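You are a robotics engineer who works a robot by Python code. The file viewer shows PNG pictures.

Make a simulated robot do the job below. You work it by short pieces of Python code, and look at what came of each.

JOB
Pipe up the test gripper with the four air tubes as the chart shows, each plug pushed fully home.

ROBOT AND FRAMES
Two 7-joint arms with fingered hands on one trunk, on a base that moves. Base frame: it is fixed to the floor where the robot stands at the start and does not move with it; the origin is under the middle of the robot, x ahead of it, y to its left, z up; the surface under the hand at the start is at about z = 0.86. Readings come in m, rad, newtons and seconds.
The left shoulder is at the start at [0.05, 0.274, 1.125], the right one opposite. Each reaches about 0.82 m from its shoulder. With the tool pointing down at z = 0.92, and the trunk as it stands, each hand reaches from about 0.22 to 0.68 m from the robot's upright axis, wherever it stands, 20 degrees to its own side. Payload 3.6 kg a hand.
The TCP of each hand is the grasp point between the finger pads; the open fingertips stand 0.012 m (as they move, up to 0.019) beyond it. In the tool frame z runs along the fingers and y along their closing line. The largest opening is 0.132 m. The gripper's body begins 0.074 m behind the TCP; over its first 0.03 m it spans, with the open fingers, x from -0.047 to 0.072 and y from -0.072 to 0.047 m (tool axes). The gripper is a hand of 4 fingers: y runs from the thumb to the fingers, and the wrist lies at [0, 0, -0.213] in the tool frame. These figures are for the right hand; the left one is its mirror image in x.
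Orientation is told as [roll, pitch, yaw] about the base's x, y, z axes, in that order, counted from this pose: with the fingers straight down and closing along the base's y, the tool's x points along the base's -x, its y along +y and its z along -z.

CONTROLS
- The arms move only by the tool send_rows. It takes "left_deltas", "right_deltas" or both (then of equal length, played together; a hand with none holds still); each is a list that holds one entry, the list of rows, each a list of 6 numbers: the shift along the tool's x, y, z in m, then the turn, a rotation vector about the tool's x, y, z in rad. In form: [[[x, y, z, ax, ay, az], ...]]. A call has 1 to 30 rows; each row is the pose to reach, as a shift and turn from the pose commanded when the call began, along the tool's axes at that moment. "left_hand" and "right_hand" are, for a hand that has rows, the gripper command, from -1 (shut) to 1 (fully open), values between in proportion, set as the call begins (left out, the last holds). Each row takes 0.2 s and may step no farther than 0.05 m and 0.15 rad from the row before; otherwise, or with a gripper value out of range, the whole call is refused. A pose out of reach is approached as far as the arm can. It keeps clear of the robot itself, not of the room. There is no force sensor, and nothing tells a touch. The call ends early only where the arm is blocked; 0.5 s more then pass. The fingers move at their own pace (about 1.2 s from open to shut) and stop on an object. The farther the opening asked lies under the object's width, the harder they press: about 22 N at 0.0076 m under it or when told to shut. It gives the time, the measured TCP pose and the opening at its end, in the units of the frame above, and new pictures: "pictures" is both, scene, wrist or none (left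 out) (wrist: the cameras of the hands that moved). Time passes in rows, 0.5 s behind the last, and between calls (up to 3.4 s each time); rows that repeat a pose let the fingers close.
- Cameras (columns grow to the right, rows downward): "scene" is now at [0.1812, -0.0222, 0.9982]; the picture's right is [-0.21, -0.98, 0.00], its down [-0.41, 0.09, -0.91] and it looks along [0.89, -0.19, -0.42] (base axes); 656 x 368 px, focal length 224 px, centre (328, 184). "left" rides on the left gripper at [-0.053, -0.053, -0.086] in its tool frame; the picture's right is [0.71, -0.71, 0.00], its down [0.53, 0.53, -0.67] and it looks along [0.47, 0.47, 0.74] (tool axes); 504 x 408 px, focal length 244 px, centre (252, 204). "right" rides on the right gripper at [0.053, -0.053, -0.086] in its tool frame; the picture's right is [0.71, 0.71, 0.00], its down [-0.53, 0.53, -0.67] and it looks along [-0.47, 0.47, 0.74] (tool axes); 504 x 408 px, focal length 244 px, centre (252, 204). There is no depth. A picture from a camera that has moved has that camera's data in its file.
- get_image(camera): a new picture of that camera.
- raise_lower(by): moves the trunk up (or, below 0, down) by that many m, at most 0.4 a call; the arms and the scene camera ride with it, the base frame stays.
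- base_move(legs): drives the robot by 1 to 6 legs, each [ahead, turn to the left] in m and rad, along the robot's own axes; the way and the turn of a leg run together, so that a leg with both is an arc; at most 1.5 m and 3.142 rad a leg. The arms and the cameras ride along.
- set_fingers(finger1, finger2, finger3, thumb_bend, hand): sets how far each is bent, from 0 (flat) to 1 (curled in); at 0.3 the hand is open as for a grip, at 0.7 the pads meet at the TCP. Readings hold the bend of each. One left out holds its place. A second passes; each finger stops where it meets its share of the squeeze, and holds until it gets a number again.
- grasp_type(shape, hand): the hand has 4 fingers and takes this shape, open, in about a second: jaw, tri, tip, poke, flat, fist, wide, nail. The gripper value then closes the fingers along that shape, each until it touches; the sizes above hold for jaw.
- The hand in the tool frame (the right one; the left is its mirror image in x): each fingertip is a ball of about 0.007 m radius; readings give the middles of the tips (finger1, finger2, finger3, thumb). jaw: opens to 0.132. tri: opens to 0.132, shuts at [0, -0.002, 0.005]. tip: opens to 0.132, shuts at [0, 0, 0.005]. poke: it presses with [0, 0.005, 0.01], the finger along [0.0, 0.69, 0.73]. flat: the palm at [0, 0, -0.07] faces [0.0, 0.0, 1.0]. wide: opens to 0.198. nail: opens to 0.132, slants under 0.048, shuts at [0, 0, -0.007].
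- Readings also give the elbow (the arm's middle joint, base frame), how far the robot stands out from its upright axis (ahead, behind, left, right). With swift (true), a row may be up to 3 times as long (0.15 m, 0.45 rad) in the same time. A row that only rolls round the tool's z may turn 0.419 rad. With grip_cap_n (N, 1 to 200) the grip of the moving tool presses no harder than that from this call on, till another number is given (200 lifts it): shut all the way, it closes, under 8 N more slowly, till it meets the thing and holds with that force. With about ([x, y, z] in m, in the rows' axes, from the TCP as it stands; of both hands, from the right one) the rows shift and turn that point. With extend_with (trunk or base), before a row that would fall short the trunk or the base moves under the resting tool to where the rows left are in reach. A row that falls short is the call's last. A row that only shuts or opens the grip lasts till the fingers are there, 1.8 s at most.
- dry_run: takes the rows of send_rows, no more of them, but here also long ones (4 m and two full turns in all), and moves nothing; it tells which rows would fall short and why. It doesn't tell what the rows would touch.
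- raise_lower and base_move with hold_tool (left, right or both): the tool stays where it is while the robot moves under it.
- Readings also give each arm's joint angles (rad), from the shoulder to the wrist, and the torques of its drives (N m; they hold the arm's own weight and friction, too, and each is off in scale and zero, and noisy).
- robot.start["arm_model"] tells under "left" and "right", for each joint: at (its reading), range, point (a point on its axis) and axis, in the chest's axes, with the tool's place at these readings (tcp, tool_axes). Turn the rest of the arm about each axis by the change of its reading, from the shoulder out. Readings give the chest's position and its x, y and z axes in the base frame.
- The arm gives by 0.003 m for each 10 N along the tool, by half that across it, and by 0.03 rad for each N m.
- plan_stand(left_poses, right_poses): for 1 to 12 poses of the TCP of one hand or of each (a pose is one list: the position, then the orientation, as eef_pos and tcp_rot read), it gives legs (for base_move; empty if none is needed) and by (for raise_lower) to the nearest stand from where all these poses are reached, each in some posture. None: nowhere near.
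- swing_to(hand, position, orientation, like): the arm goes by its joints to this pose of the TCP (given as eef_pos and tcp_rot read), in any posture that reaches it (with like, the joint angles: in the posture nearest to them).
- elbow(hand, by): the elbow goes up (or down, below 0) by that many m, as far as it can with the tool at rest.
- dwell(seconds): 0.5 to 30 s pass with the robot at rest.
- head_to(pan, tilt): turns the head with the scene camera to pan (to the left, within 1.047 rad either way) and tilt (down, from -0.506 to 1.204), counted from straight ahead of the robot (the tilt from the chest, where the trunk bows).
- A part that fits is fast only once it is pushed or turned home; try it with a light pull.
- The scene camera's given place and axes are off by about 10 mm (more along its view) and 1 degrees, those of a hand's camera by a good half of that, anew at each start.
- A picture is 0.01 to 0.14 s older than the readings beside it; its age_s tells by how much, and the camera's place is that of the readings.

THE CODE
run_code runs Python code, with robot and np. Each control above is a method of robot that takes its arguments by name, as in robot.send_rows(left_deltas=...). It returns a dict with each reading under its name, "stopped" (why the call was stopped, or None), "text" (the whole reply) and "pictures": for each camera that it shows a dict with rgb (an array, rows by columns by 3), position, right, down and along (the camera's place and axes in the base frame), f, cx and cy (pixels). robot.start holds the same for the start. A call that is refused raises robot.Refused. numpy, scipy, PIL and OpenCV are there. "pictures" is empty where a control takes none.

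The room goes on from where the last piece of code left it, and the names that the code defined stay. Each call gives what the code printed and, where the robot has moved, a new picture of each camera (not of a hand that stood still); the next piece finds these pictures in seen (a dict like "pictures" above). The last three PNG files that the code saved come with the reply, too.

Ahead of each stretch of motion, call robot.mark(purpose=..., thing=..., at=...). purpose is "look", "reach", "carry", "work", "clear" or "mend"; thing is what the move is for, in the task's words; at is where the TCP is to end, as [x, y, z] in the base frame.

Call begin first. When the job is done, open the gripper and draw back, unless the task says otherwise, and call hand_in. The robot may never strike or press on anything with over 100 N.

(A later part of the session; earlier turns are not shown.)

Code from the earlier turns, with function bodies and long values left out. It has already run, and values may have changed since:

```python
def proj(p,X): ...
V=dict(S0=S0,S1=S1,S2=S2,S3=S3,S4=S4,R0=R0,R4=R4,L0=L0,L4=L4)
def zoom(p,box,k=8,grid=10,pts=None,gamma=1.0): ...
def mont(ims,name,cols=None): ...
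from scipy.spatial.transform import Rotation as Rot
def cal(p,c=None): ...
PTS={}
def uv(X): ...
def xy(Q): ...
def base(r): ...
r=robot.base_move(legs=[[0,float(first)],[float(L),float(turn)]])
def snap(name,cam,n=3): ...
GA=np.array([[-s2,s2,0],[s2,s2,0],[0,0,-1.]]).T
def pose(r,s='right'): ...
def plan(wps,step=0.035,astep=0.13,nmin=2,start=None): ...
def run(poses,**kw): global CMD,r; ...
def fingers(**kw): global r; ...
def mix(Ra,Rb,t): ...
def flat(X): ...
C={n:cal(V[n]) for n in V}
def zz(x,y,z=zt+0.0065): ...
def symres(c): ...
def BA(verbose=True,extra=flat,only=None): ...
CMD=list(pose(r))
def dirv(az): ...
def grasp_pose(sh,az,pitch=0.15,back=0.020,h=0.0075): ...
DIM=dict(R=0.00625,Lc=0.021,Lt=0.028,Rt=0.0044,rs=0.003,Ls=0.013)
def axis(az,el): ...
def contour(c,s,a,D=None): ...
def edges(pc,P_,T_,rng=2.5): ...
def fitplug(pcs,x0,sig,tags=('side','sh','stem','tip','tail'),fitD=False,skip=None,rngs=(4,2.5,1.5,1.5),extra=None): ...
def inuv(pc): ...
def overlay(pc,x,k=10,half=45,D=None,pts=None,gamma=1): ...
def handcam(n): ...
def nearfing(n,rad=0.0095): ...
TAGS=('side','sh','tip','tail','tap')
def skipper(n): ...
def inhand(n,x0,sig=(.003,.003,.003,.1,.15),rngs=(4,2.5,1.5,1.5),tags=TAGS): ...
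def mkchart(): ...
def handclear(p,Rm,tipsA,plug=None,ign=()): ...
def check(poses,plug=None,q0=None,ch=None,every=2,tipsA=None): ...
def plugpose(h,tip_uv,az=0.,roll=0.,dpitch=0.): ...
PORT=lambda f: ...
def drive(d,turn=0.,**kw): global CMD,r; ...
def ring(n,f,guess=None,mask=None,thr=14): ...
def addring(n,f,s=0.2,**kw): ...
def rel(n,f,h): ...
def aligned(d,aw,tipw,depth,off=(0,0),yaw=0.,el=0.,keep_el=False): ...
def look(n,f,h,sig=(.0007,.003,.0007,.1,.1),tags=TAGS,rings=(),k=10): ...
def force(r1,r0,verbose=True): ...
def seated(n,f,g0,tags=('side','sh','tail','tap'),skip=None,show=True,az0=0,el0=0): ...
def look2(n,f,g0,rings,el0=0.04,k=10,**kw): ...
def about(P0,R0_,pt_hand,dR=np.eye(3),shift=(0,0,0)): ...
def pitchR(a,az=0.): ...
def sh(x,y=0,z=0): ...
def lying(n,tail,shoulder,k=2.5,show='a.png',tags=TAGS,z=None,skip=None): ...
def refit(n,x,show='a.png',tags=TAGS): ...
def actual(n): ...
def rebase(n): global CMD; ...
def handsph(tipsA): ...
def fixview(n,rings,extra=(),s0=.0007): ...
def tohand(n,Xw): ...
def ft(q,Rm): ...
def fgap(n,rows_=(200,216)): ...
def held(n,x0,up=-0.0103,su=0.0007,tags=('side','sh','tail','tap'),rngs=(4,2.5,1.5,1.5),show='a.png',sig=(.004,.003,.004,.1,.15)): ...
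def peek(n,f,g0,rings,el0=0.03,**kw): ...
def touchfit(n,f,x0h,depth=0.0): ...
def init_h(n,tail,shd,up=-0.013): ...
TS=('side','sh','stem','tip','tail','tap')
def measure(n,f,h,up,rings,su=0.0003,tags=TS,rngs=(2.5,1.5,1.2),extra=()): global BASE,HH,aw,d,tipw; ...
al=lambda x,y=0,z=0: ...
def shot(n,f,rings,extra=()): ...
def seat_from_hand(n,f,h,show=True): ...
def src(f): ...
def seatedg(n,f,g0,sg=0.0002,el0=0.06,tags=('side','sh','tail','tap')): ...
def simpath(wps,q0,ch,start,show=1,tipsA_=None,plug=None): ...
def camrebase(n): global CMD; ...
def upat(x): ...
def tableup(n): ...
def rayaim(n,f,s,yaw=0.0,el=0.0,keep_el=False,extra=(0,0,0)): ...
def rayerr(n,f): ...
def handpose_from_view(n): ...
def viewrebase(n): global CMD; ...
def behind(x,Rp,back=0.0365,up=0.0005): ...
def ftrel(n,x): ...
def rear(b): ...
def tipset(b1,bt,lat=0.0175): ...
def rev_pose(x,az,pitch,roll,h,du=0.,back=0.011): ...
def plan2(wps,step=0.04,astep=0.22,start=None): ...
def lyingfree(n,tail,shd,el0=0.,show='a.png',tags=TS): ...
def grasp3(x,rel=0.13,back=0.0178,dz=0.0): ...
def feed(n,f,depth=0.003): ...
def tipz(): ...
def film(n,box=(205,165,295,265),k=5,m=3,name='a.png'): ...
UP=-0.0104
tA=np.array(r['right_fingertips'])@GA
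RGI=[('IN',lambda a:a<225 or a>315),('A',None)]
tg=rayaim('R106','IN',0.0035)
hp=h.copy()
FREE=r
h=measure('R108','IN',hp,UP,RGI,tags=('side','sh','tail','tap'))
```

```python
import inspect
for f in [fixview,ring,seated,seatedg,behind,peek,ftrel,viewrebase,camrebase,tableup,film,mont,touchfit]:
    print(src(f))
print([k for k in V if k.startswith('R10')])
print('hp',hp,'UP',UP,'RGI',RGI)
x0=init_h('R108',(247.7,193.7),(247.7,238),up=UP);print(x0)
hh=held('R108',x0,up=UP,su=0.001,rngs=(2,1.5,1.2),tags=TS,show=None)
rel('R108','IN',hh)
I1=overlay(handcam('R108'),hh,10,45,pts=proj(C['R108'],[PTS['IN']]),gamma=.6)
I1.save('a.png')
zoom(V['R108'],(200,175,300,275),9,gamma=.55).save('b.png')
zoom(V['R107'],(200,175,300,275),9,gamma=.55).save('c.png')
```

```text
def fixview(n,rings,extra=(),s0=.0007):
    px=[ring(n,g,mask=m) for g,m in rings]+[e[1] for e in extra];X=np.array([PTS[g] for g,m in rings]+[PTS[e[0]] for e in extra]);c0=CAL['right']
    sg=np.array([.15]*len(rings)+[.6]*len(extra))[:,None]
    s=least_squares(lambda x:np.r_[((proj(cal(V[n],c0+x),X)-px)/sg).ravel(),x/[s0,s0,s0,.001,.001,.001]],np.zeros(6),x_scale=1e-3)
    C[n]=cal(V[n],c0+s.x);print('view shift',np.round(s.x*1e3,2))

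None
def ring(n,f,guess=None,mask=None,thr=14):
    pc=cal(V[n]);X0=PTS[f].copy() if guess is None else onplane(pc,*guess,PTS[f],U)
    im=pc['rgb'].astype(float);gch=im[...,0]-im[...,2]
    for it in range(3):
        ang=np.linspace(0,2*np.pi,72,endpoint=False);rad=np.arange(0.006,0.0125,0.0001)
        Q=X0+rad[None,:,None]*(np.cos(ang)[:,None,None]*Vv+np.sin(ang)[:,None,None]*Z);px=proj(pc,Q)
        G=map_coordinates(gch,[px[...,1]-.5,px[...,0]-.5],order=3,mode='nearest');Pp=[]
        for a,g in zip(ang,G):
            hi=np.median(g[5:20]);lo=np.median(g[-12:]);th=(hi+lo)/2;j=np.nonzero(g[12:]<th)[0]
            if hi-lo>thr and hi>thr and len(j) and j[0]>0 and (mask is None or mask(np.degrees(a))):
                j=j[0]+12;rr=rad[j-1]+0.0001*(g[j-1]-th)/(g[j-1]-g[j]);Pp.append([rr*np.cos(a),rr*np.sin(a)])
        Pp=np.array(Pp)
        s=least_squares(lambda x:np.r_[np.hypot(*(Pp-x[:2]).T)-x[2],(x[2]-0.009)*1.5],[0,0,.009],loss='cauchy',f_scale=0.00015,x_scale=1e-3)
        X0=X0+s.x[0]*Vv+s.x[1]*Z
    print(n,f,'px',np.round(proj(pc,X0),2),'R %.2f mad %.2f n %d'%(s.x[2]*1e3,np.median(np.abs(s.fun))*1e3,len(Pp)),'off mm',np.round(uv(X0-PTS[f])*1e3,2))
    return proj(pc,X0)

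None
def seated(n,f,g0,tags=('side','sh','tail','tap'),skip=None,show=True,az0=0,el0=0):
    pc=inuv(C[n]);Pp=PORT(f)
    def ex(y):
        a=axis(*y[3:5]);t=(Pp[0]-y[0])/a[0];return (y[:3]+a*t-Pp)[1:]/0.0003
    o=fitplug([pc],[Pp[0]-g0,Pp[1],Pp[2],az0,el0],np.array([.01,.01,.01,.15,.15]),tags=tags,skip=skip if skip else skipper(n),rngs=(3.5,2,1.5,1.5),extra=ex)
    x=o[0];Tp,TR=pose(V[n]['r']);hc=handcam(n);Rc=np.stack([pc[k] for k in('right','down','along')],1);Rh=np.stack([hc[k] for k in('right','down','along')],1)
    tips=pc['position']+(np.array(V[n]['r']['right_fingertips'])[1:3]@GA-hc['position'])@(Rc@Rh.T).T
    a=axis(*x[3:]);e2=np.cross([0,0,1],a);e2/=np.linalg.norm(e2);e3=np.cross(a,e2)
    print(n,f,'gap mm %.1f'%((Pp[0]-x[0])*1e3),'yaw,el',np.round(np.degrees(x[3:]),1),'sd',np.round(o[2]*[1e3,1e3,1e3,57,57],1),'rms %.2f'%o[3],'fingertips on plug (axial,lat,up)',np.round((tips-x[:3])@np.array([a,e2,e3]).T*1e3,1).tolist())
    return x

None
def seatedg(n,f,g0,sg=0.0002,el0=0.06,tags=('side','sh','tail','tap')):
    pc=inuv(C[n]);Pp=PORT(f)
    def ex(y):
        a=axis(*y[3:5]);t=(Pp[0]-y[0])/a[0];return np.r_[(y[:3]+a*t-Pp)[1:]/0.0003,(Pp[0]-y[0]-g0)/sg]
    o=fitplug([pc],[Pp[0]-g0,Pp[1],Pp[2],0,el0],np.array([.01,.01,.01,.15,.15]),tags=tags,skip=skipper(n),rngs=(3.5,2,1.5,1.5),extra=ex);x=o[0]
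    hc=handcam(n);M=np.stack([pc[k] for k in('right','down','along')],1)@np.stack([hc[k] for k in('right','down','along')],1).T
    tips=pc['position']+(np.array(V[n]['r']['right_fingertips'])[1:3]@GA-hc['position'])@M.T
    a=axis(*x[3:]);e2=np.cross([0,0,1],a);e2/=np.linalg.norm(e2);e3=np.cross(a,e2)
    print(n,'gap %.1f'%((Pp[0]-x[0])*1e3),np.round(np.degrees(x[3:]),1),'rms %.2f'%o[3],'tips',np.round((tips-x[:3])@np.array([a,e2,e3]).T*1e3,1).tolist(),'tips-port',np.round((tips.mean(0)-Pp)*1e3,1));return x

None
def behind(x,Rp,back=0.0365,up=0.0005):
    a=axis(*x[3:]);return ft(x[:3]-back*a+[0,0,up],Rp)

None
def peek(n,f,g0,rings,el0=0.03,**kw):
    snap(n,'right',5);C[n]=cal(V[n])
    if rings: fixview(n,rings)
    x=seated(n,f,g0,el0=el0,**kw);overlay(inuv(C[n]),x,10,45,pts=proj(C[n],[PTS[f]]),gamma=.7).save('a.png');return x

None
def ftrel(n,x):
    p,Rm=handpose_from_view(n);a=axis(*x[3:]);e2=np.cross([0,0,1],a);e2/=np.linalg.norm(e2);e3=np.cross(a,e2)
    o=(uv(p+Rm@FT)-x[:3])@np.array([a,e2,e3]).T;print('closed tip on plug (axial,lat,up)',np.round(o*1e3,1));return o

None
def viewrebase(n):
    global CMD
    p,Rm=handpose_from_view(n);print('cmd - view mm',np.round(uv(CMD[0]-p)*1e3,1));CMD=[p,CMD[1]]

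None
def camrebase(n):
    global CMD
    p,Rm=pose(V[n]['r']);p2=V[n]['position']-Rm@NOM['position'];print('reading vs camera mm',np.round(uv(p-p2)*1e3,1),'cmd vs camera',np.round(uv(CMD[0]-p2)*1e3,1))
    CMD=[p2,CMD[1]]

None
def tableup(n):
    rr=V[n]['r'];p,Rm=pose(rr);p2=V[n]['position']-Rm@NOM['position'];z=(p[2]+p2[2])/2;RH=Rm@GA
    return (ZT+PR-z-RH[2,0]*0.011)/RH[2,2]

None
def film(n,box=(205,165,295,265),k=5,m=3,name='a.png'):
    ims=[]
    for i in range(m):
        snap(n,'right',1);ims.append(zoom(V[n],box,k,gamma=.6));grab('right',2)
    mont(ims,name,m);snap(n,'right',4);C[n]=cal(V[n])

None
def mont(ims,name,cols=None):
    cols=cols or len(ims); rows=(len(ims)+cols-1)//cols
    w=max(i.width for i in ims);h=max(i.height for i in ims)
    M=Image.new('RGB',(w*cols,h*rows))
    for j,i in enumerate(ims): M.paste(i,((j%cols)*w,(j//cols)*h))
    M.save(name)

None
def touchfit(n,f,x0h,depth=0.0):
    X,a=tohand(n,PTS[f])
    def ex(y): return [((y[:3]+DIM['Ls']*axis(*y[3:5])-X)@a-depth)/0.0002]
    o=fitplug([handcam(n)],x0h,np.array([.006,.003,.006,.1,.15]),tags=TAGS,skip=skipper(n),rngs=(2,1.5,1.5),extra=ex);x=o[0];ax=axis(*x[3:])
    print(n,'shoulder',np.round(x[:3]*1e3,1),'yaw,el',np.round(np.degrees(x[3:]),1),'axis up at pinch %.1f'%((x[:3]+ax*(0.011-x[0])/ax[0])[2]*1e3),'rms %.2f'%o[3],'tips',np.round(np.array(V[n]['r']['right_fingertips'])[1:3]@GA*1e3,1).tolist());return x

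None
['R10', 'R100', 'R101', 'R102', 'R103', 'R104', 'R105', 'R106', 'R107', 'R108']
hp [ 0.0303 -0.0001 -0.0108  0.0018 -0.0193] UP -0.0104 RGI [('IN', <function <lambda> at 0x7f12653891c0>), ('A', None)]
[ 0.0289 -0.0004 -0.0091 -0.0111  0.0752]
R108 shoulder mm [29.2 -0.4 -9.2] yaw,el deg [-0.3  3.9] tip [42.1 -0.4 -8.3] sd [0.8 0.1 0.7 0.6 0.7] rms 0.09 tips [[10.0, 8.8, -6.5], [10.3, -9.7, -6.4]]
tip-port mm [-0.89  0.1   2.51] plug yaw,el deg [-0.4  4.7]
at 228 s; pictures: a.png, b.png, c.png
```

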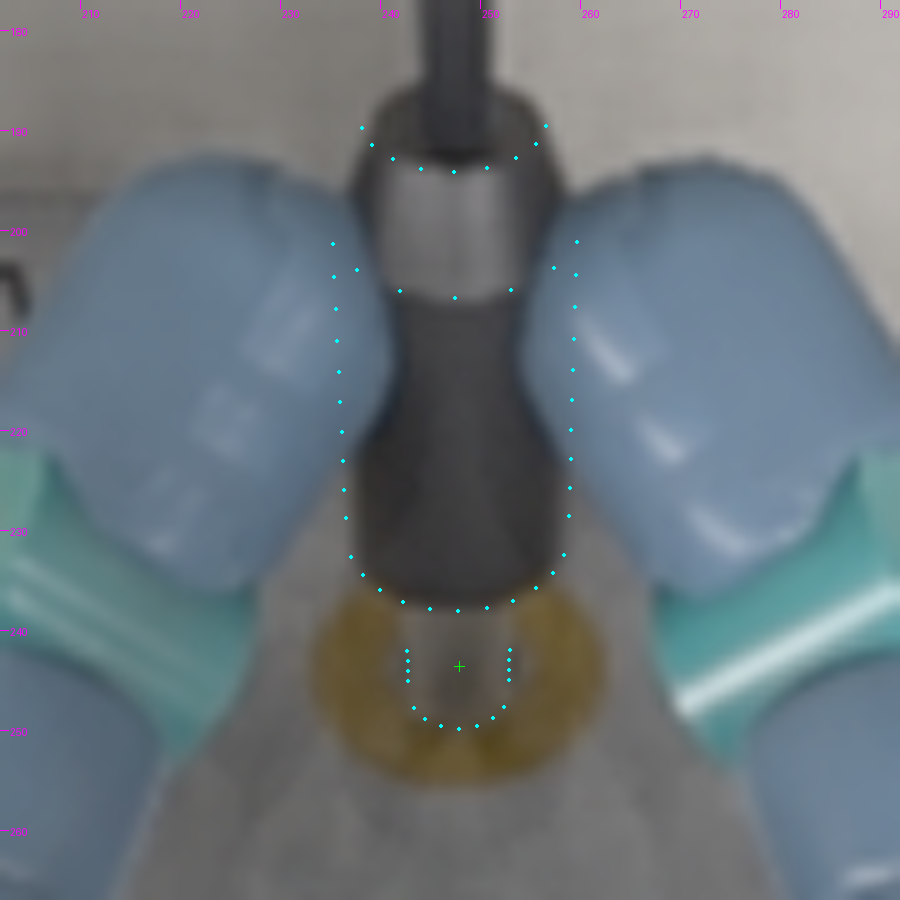

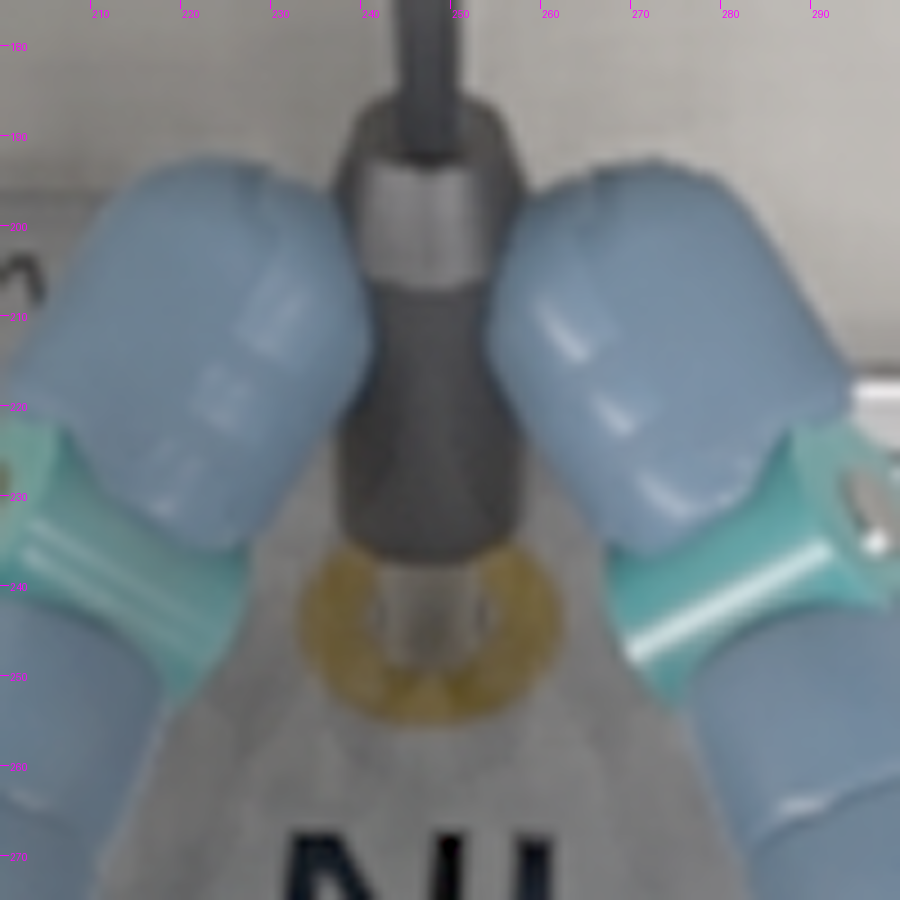

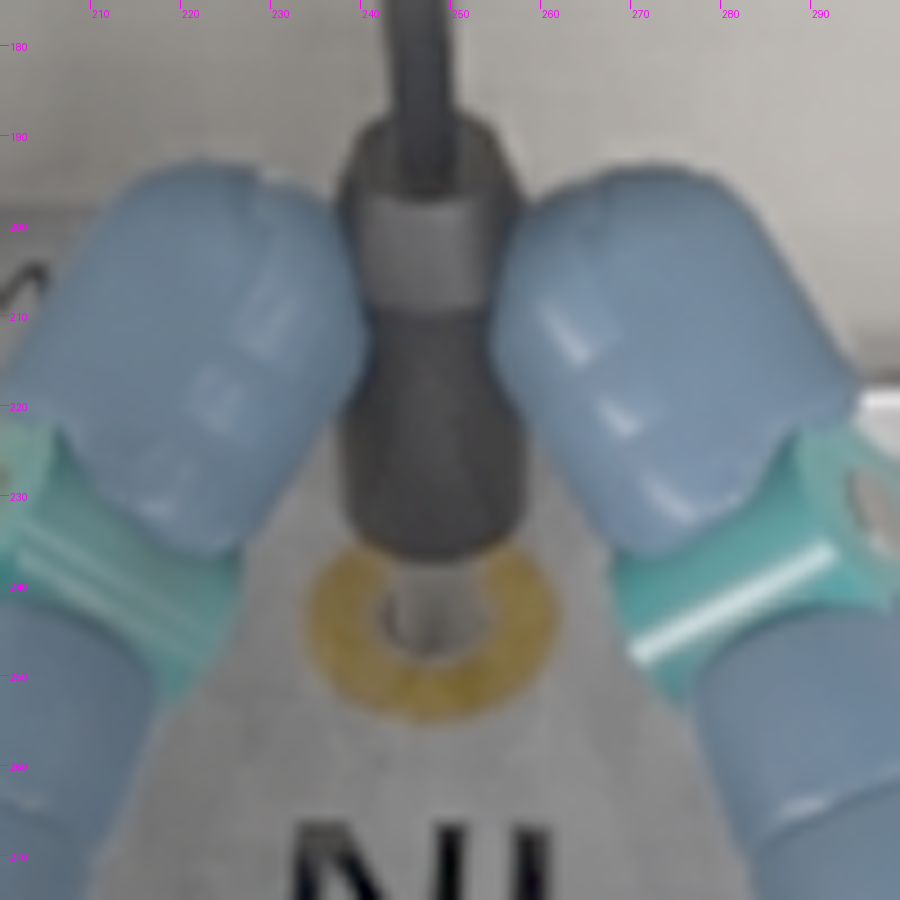

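```python
ht=touchfit('R108','IN',hh,depth=0.0)
rel('R108','IN',ht)
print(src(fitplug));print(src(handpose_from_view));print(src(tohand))
print(TS,TAGS,DIM)
for n in ['R106','R107','R108']:
    print(n,uv(pose(V[n]['r'])[0]),uv(C[n]['position']),V[n]['r']['right_bend'],np.round(np.array(V[n]['r']['right_fingertips'])[1:3]@GA*1e3,1).tolist())
force(r,FREE)
print(uv(CMD[0]))
```

```text
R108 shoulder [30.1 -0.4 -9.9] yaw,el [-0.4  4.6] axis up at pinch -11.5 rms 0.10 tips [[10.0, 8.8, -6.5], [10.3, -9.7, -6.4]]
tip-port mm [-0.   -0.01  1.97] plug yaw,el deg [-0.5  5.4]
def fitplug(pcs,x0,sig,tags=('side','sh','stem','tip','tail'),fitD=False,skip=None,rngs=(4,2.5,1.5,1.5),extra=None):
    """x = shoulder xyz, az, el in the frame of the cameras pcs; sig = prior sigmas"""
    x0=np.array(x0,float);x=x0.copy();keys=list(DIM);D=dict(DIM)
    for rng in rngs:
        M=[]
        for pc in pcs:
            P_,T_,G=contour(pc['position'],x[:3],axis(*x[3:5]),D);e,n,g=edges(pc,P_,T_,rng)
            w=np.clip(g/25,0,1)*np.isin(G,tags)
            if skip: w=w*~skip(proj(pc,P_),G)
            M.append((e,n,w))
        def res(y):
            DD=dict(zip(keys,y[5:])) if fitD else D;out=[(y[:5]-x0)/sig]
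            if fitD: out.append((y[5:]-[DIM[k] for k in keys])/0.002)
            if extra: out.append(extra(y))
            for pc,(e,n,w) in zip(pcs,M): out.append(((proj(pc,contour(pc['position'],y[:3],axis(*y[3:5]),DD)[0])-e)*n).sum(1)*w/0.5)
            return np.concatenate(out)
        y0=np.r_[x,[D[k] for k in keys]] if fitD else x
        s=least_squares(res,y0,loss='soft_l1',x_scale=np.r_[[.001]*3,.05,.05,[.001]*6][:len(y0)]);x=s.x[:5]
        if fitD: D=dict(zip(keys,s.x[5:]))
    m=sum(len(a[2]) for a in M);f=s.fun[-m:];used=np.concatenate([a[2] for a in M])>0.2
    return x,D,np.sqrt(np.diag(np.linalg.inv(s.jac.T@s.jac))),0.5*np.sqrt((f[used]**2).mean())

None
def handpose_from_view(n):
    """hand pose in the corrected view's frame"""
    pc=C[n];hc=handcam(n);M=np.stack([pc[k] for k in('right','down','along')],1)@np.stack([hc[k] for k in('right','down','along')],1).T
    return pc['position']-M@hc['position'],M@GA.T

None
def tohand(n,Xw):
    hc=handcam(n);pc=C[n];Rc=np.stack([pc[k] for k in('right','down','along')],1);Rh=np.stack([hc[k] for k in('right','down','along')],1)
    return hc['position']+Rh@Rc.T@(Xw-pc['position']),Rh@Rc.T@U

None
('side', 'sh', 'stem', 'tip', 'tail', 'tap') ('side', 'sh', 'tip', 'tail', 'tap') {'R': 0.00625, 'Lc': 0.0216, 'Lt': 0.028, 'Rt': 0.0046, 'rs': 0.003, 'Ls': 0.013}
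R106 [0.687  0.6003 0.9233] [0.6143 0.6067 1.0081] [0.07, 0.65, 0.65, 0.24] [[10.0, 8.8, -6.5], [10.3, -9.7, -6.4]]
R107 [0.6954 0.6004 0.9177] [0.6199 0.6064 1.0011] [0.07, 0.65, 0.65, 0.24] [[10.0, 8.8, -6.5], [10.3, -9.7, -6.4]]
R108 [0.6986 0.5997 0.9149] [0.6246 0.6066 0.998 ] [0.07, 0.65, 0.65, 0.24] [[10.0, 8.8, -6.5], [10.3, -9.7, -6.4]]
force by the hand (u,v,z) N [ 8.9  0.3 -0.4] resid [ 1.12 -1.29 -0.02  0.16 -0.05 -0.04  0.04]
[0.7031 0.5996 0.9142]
at 228 s; pictures: none, as the robot has not moved
```

```python
HH=ht;d,aw,tipw=rel('R108','IN',ht);BASE=[CMD[0].copy(),CMD[1].copy()]
p1=(CMD[0]+xy(np.array([-0.0055,0,0])),CMD[1])
p2=aligned(d,aw,tipw,-0.0068,off=(0,0.0027),el=0.02)
print(uv(p1[0]),uv(p2[0]),Rot.from_matrix(p2[1]@CMD[1].T).as_rotvec())
robot.mark(purpose='mend',thing='black tube plug at VALVES IN',at=p2[0].tolist())
run([p1,p2,p2])
force(r,FREE)
UP=-0.011
h=measure('R109','IN',ht,UP,RGI,su=0.0005,rngs=(2,1.5,1.2));rayerr('R109','IN')
zoom(V['R109'],(220,215,280,265),14,gamma=.55).save('b.png')
```

```text
tip-port mm [-0.   -0.01  1.97] plug yaw,el deg [-0.5  5.4]
[0.6976 0.5996 0.9142] [0.697  0.5993 0.918 ] [0.0096 0.0728 0.0087]
t 229.5 stopped None tcp [0.6972 0.5994 0.9176] err mm [ 0.2  0.2 -0.4] rot [-0.0001 -0.0091 -0.0036]
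  q [ 0.195  1.438 -0.892  1.539  1.499 -0.894  0.853] elbow [0.7054 0.383  1.3213] chest z 1.378 chart/wall clr [ 0.052 31.     0.121]
  tau [5.6, 12.98, 4.92, 0.38, 0.03, 0.04, 0.1] bend [0.07, 0.65, 0.65, 0.24]
force by the hand (u,v,z) N [ 0.4  0.2 -2. ] resid [ 0.26 -0.29 -0.06  0.48 -0.04 -0.    0.07]
R109 IN px [249.31 245.14] R 8.94 mad 0.04 n 53 off mm [ 0.    0.51 -0.18]
R109 A px [121.83 241.01] R 8.85 mad 0.05 n 72 off mm [0.   1.43 0.01]
view shift [-0.46 -0.17 -1.5  -0.   -0.33  0.53]
R109 shoulder mm [ 30.6  -0.2 -10.8] yaw,el deg [-0.2  1.1] tip [ 43.6  -0.2 -10.6] sd [0.5 0.1 0.4 0.7 0.5] rms 0.29 tips [[10.0, 8.8, -6.5], [10.3, -9.7, -6.4]]
tip-port mm [-1.83 -0.56  1.27] plug yaw,el deg [ 0.  -1.7]
ray [ 1.   -0.05 -0.9 ] miss at face (v,z) mm [-0.65 -0.37]
at 230 s; pictures: scene, right, a.png, b.png
```

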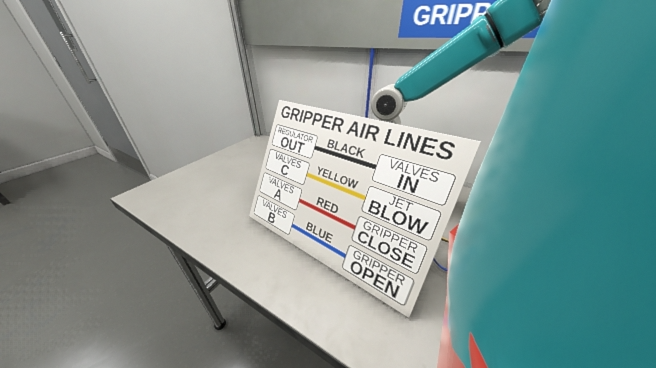

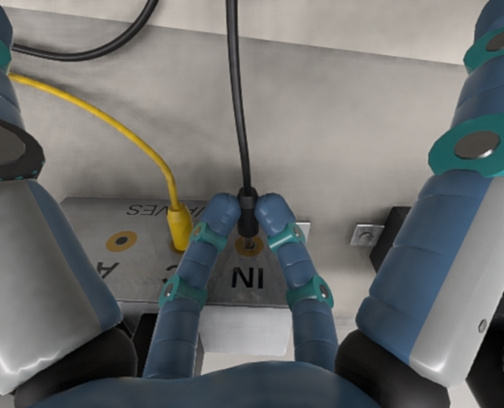

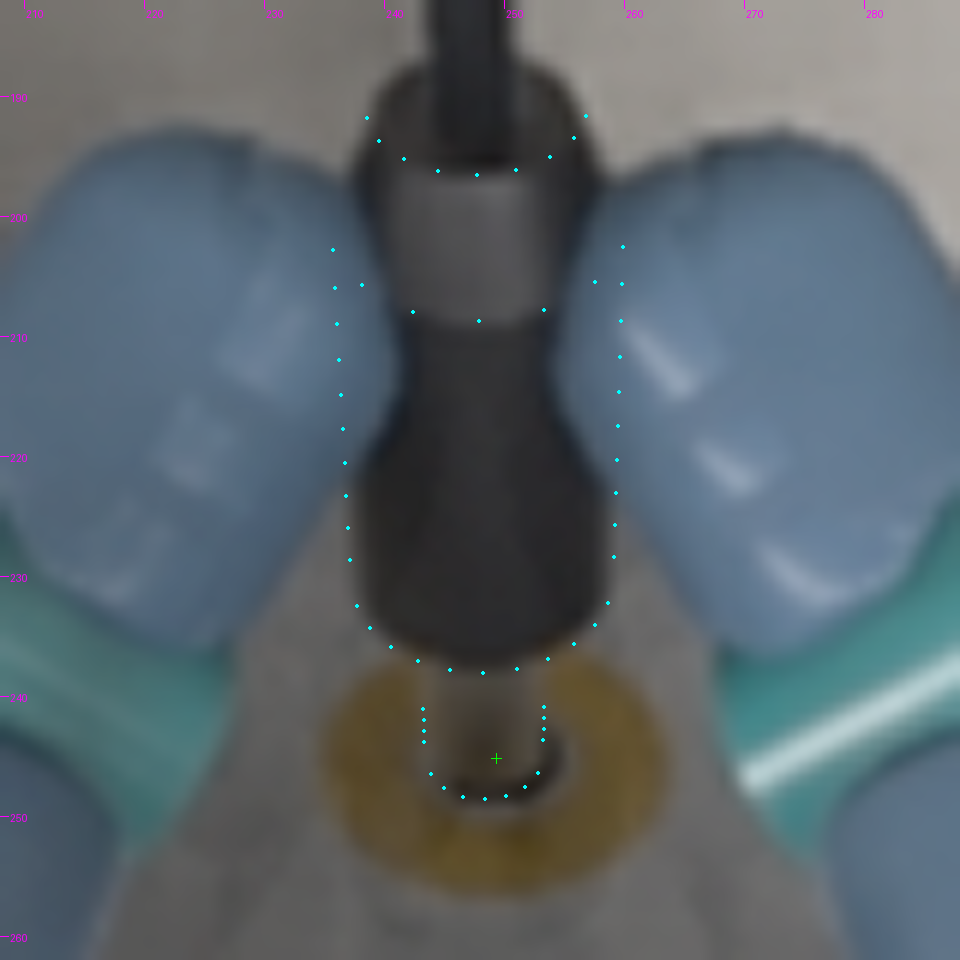

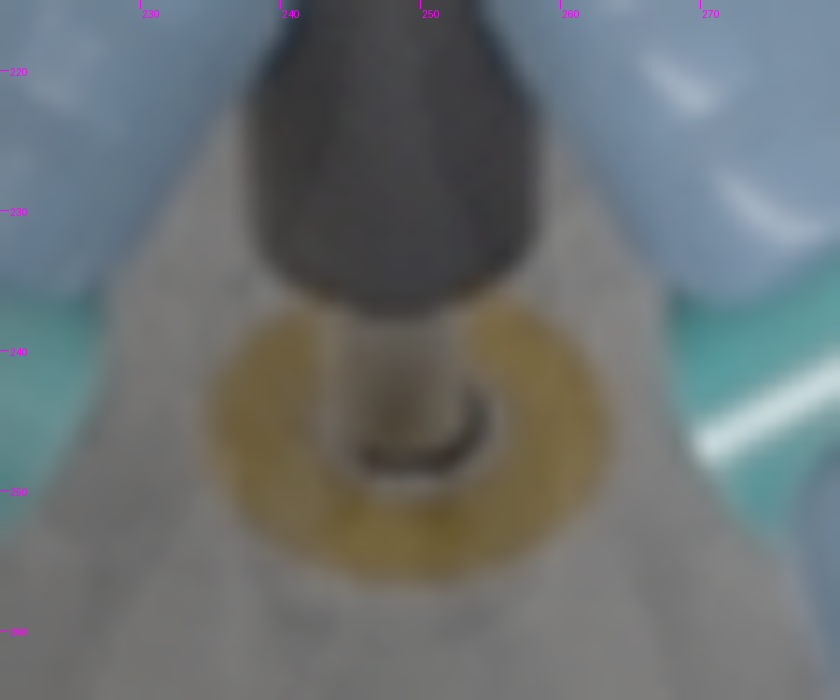

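```python
p1=aligned(d,aw,tipw,-0.0010,off=(0.0001,0.0001),keep_el=True)
robot.mark(purpose='carry',thing='black tube plug to VALVES IN',at=p1[0].tolist())
run([p1,p1])
force(r,FREE)
h=measure('R110','IN',h,UP,RGI,su=0.0002,rngs=(1.5,1.2,1.0));rayerr('R110','IN')
zoom(V['R110'],(220,215,280,265),14,gamma=.55).save('b.png')
```

```text
t 230.5 stopped None tcp [0.6972 0.6003 0.9167] err mm [-0.6  0.4 -0.2] rot [-0.0016 -0.0063 -0.001 ]
  q [ 0.197  1.433 -0.894  1.532  1.499 -0.894  0.85 ] elbow [0.7005 0.387  1.3201] chest z 1.378 chart/wall clr [ 0.053 31.     0.122]
  tau [5.79, 13.83, 5.31, -0.21, 0.06, -0.02, 0.03] bend [0.07, 0.65, 0.65, 0.24]
force by the hand (u,v,z) N [ 0.4  0.  -0.1] resid [ 0.1  -0.05 -0.   -0.1   0.01 -0.   -0.01]
R110 IN px [248.06 246.69] R 8.94 mad 0.04 n 53 off mm [-0.   -0.2   0.56]
R110 A px [119.65 242.42] R 8.86 mad 0.04 n 72 off mm [-0.    0.77  0.92]
view shift [ 0.23 -0.64 -0.94  0.17  0.05  0.98]
R110 shoulder mm [ 30.4  -0.2 -10.9] yaw,el deg [-0.   0.2] tip [ 43.4  -0.2 -10.9] sd [0.2 0.1 0.2 0.7 0.3] rms 0.13 tips [[10.0, 8.8, -6.5], [10.3, -9.7, -6.4]]
tip-port mm [-2.17  0.16 -0.27] plug yaw,el deg [ 0.3 -2.7]
ray [ 1.   -0.05 -0.89] miss at face (v,z) mm [ 0.05 -2.19]
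at 230 s; pictures: scene, a.png, b.png
```

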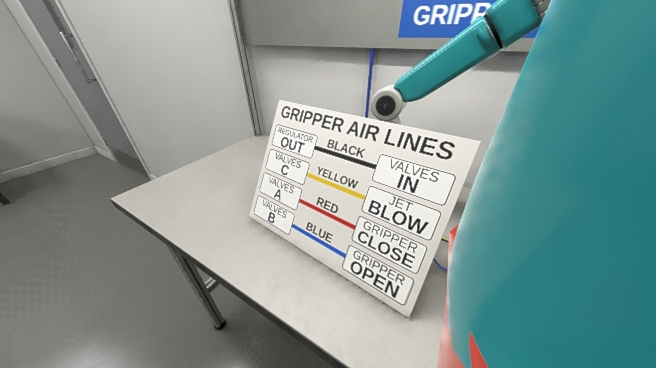

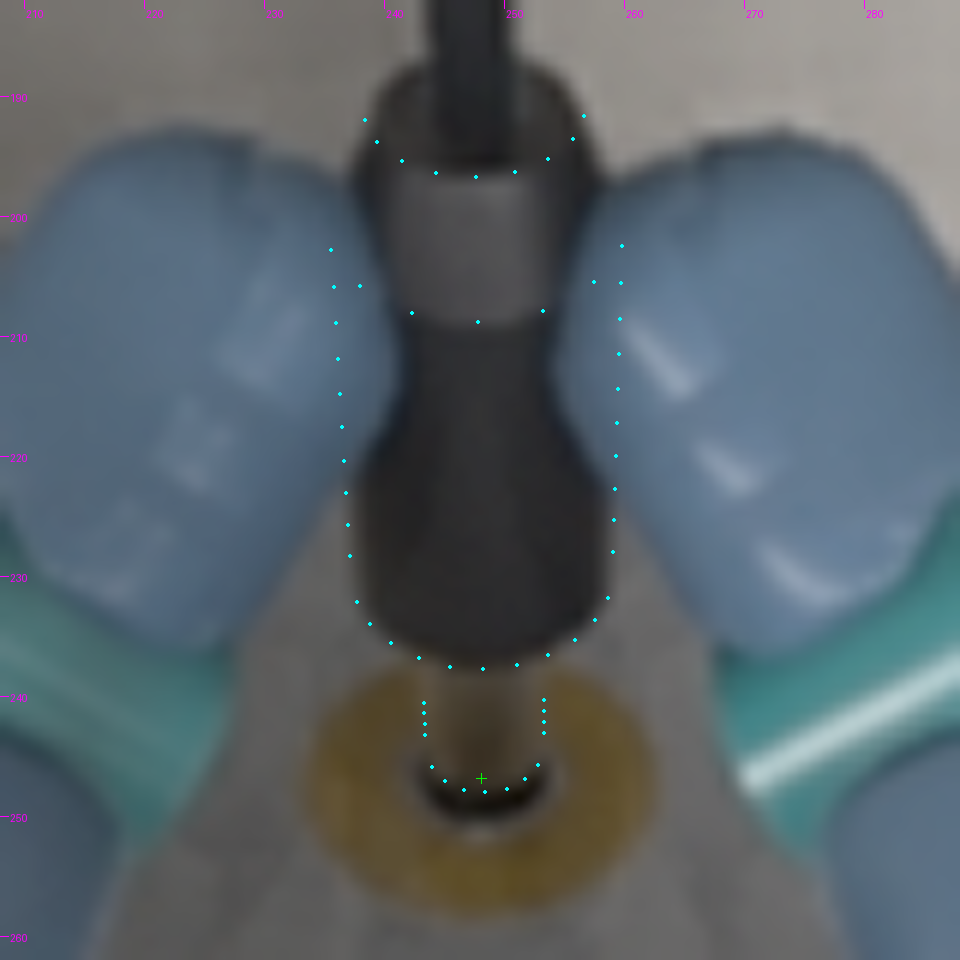

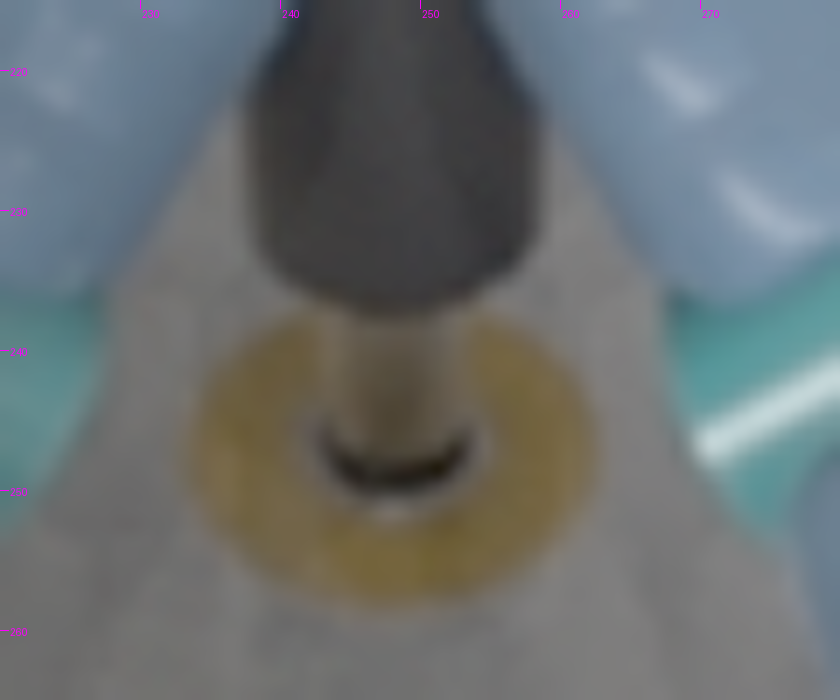

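```python
yw=np.arctan2(aw[1],aw[0])
ps=[aligned(d,aw,tipw,dd,off=(0,0.00025),keep_el=True,yaw=yw) for dd in (-0.0005,0.0012,0.003)]
robot.mark(purpose='work',thing='black tube plug into VALVES IN',at=ps[-1][0].tolist())
run(ps)
force(r,FREE)
h=measure('R111','IN',h,UP,RGI,su=0.0002,rngs=(2.5,1.5,1.0),tags=TAGS);rayerr('R111','IN')
zoom(V['R111'],(220,215,280,265),14,gamma=.55).save('b.png')
```

```text
t 231.3 stopped None tcp [0.7018 0.599  0.9168] err mm [-1.2 -0.8 -0.6] rot [ 0.0005 -0.007  -0.003 ]
  q [ 0.195  1.435 -0.888  1.518  1.513 -0.895  0.829] elbow [0.704  0.3887 1.3231] chest z 1.3781 chart/wall clr [ 0.056 31.     0.12 ]
  tau [6.62, 13.67, 5.36, -0.97, -0.18, -0.1, 0.01] bend [0.07, 0.65, 0.65, 0.24]
force by the hand (u,v,z) N [ 1.7 -0.1  0.1] resid [ 1.03 -0.97  0.04 -0.3  -0.01 -0.03 -0.03]
R111 IN px [248.51 240.8 ] R 9.06 mad 0.09 n 53 off mm [ 0.   -0.    0.19]
R111 A px [118.29 236.71] R 8.89 mad 0.04 n 72 off mm [-0.    0.6   0.54]
view shift [ 0.02 -0.3  -0.6   0.09  0.02  0.9 ]
R111 shoulder mm [ 30.1  -0.1 -11.3] yaw,el deg [ 0.3 -0.9] tip [ 43.1  -0.  -11.5] sd [0.2 0.2 0.2 1.  0.5] rms 0.18 tips [[10.0, 8.8, -6.5], [10.3, -9.7, -6.4]]
tip-port mm [ 1.83  0.11 -0.07] plug yaw,el deg [ 0.6 -3.7]
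ray [ 1.   -0.05 -0.93] miss at face (v,z) mm [0.2  1.62]
at 231 s; pictures: scene, right, a.png, b.png
```

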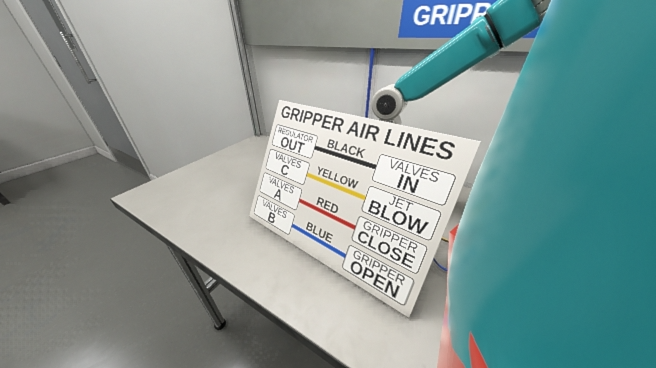

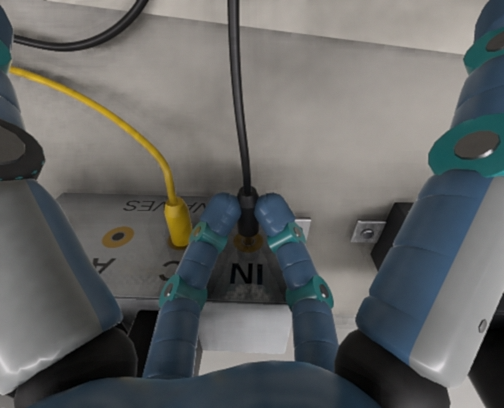

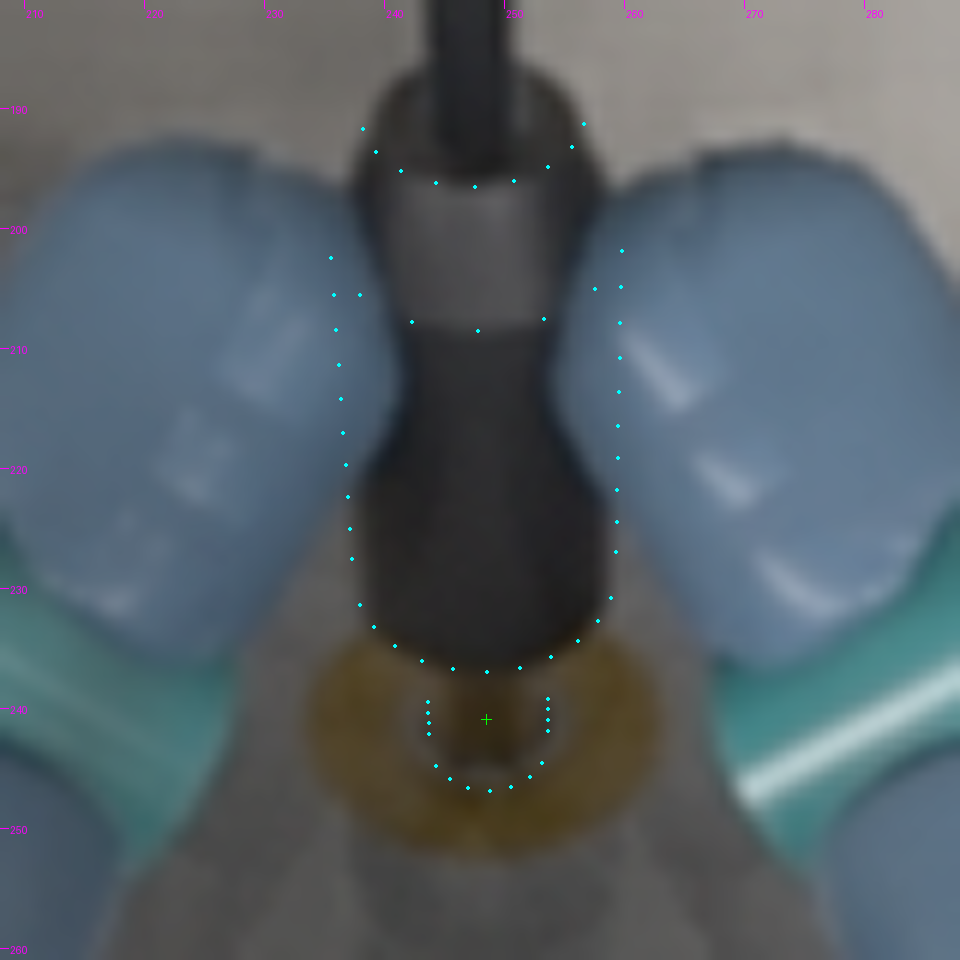

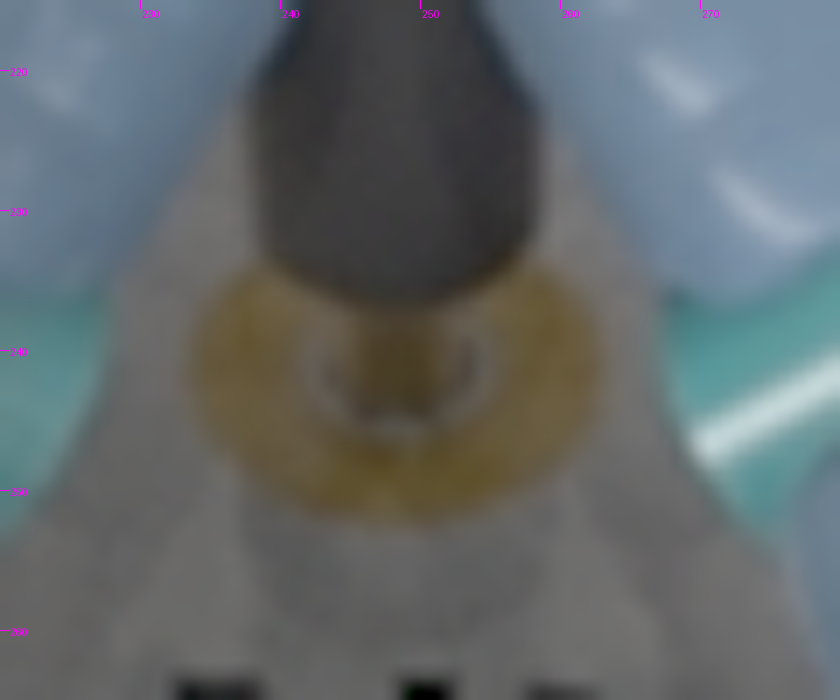

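```python
el0=np.arcsin(aw[2])
ps=[aligned(d,aw,tipw,dd,off=(0,0),el=el0*(1-t)-0.01*t) for dd,t in ((0.004,.4),(0.006,.8),(0.0078,1))]
run(ps)
force(r,FREE)
h=measure('R112','IN',h,UP,RGI,su=0.0002,rngs=(2.5,1.5,1.0),tags=TAGS)
zoom(V['R112'],(220,215,280,265),14,gamma=.55).save('b.png')
```

```text
t 232.2 stopped None tcp [0.7048 0.6002 0.9156] err mm [-3.5  0.1  0.4] rot [-0.001   0.0059 -0.0004]
  q [ 0.204  1.431 -0.902  1.529  1.449 -0.895  0.892] elbow [0.7021 0.3897 1.3217] chest z 1.3781 chart/wall clr [ 0.058 31.     0.122]
  tau [5.79, 15.61, 5.13, -2.1, -0.64, -0.17, 0.0] bend [0.07, 0.65, 0.65, 0.24]
force by the hand (u,v,z) N [ 4.5 -0.2 -0.4] resid [ 0.54 -0.29 -0.06 -0.22  0.01 -0.01 -0.04]
R112 IN px [248.52 235.6 ] R 9.54 mad 0.15 n 47 off mm [ 0.   -0.4   1.14]
R112 A px [115.81 232.96] R 8.87 mad 0.04 n 72 off mm [-0.    0.58  2.05]
view shift [ 0.44 -1.04 -0.17  0.37  0.4   2.53]
R112 shoulder mm [ 29.8  -0.1 -10.8] yaw,el deg [0.1 0.6] tip [ 42.8  -0.1 -10.7] sd [0.2 0.3 0.2 1.1 0.6] rms 0.18 tips [[10.0, 8.8, -6.5], [10.3, -9.7, -6.4]]
tip-port mm [ 6.33 -0.06  0.62] plug yaw,el deg [-0.1  0.2]
at 232 s; pictures: scene, right, a.png, b.png
```

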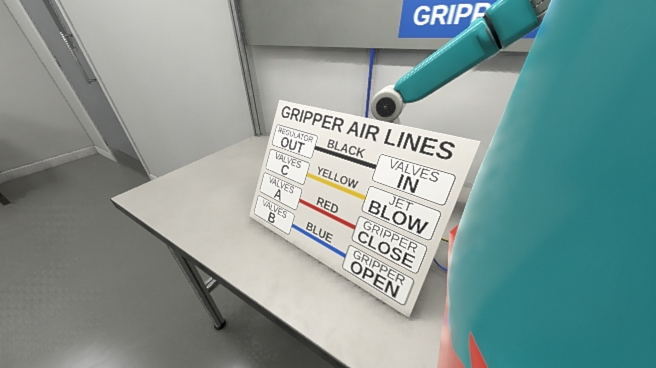

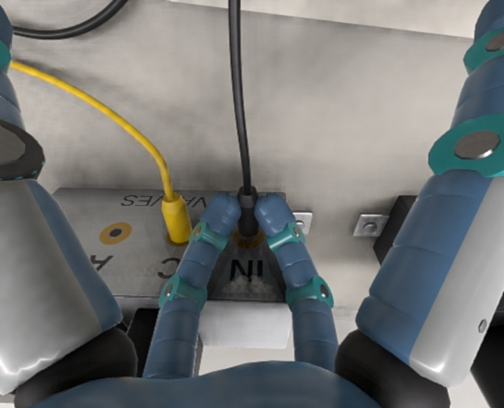

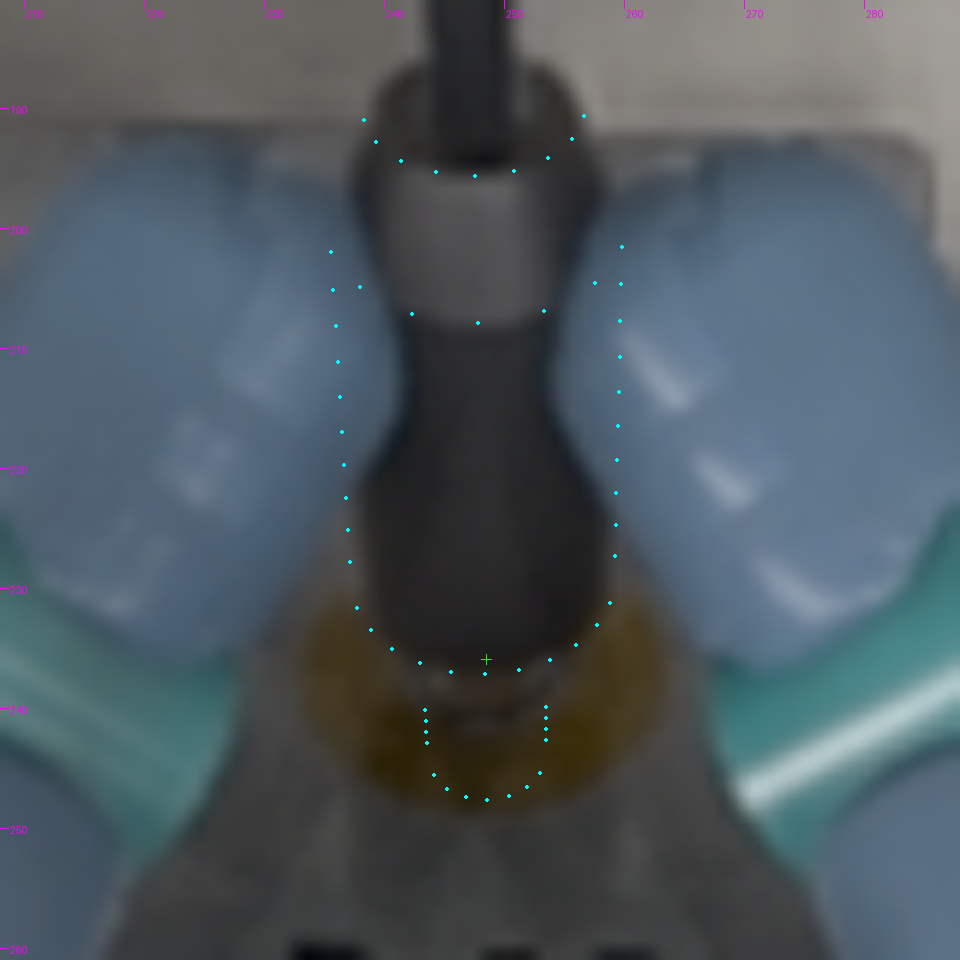

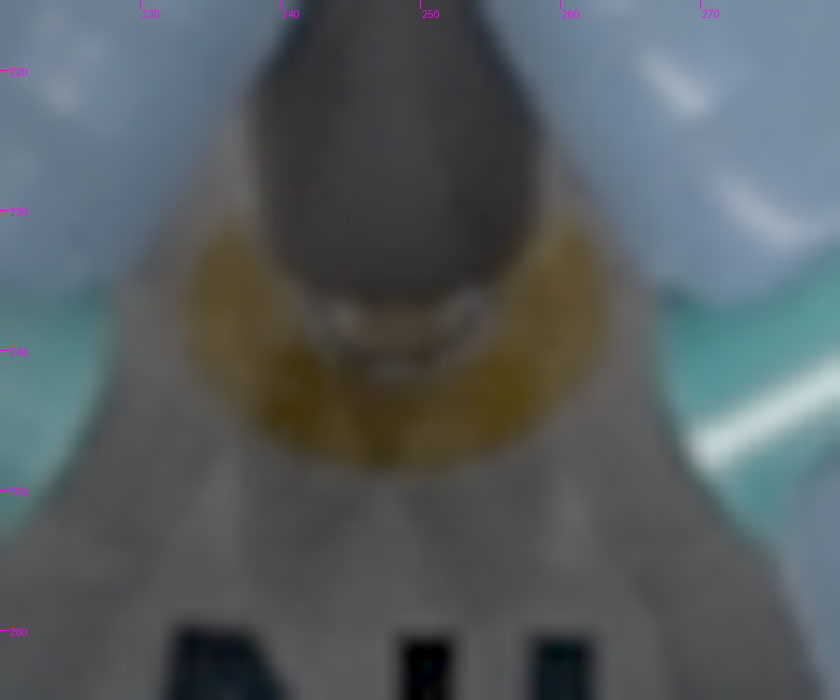

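```python
B0=[CMD[0].copy(),CMD[1].copy()]
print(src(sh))
run([sh(0.0017,0,0),sh(0.0017,0,0),sh(-0.0022,0,0)])
fingers(finger2=0.60,finger3=0.60)
RGI2=[('A',None)]
snap('R113','right',5);C['R113']=cal(V['R113']);fixview('R113',RGI)
x=seated('R113','IN',0.007,el0=0.0)
overlay(inuv(C['R113']),x,10,45,pts=proj(C['R113'],[PTS['IN']]),gamma=.6).save('a.png')
```

```text
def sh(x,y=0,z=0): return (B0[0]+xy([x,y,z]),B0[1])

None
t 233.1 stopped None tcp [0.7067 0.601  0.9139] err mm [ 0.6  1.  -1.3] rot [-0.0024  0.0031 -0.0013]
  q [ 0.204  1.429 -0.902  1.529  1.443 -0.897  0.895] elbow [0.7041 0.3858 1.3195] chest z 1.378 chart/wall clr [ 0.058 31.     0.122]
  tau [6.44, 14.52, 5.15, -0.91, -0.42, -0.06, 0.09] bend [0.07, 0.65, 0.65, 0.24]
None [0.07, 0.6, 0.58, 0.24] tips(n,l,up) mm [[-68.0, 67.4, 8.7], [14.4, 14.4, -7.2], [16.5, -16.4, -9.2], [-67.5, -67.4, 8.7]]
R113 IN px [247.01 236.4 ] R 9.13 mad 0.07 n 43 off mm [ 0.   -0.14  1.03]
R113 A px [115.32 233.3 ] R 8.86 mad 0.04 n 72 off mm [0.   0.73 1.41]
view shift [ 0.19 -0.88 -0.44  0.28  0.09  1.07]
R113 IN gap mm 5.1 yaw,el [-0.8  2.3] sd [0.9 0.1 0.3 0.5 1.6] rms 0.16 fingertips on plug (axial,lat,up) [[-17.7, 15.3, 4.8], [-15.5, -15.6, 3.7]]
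at 234 s; pictures: scene, a.png
```

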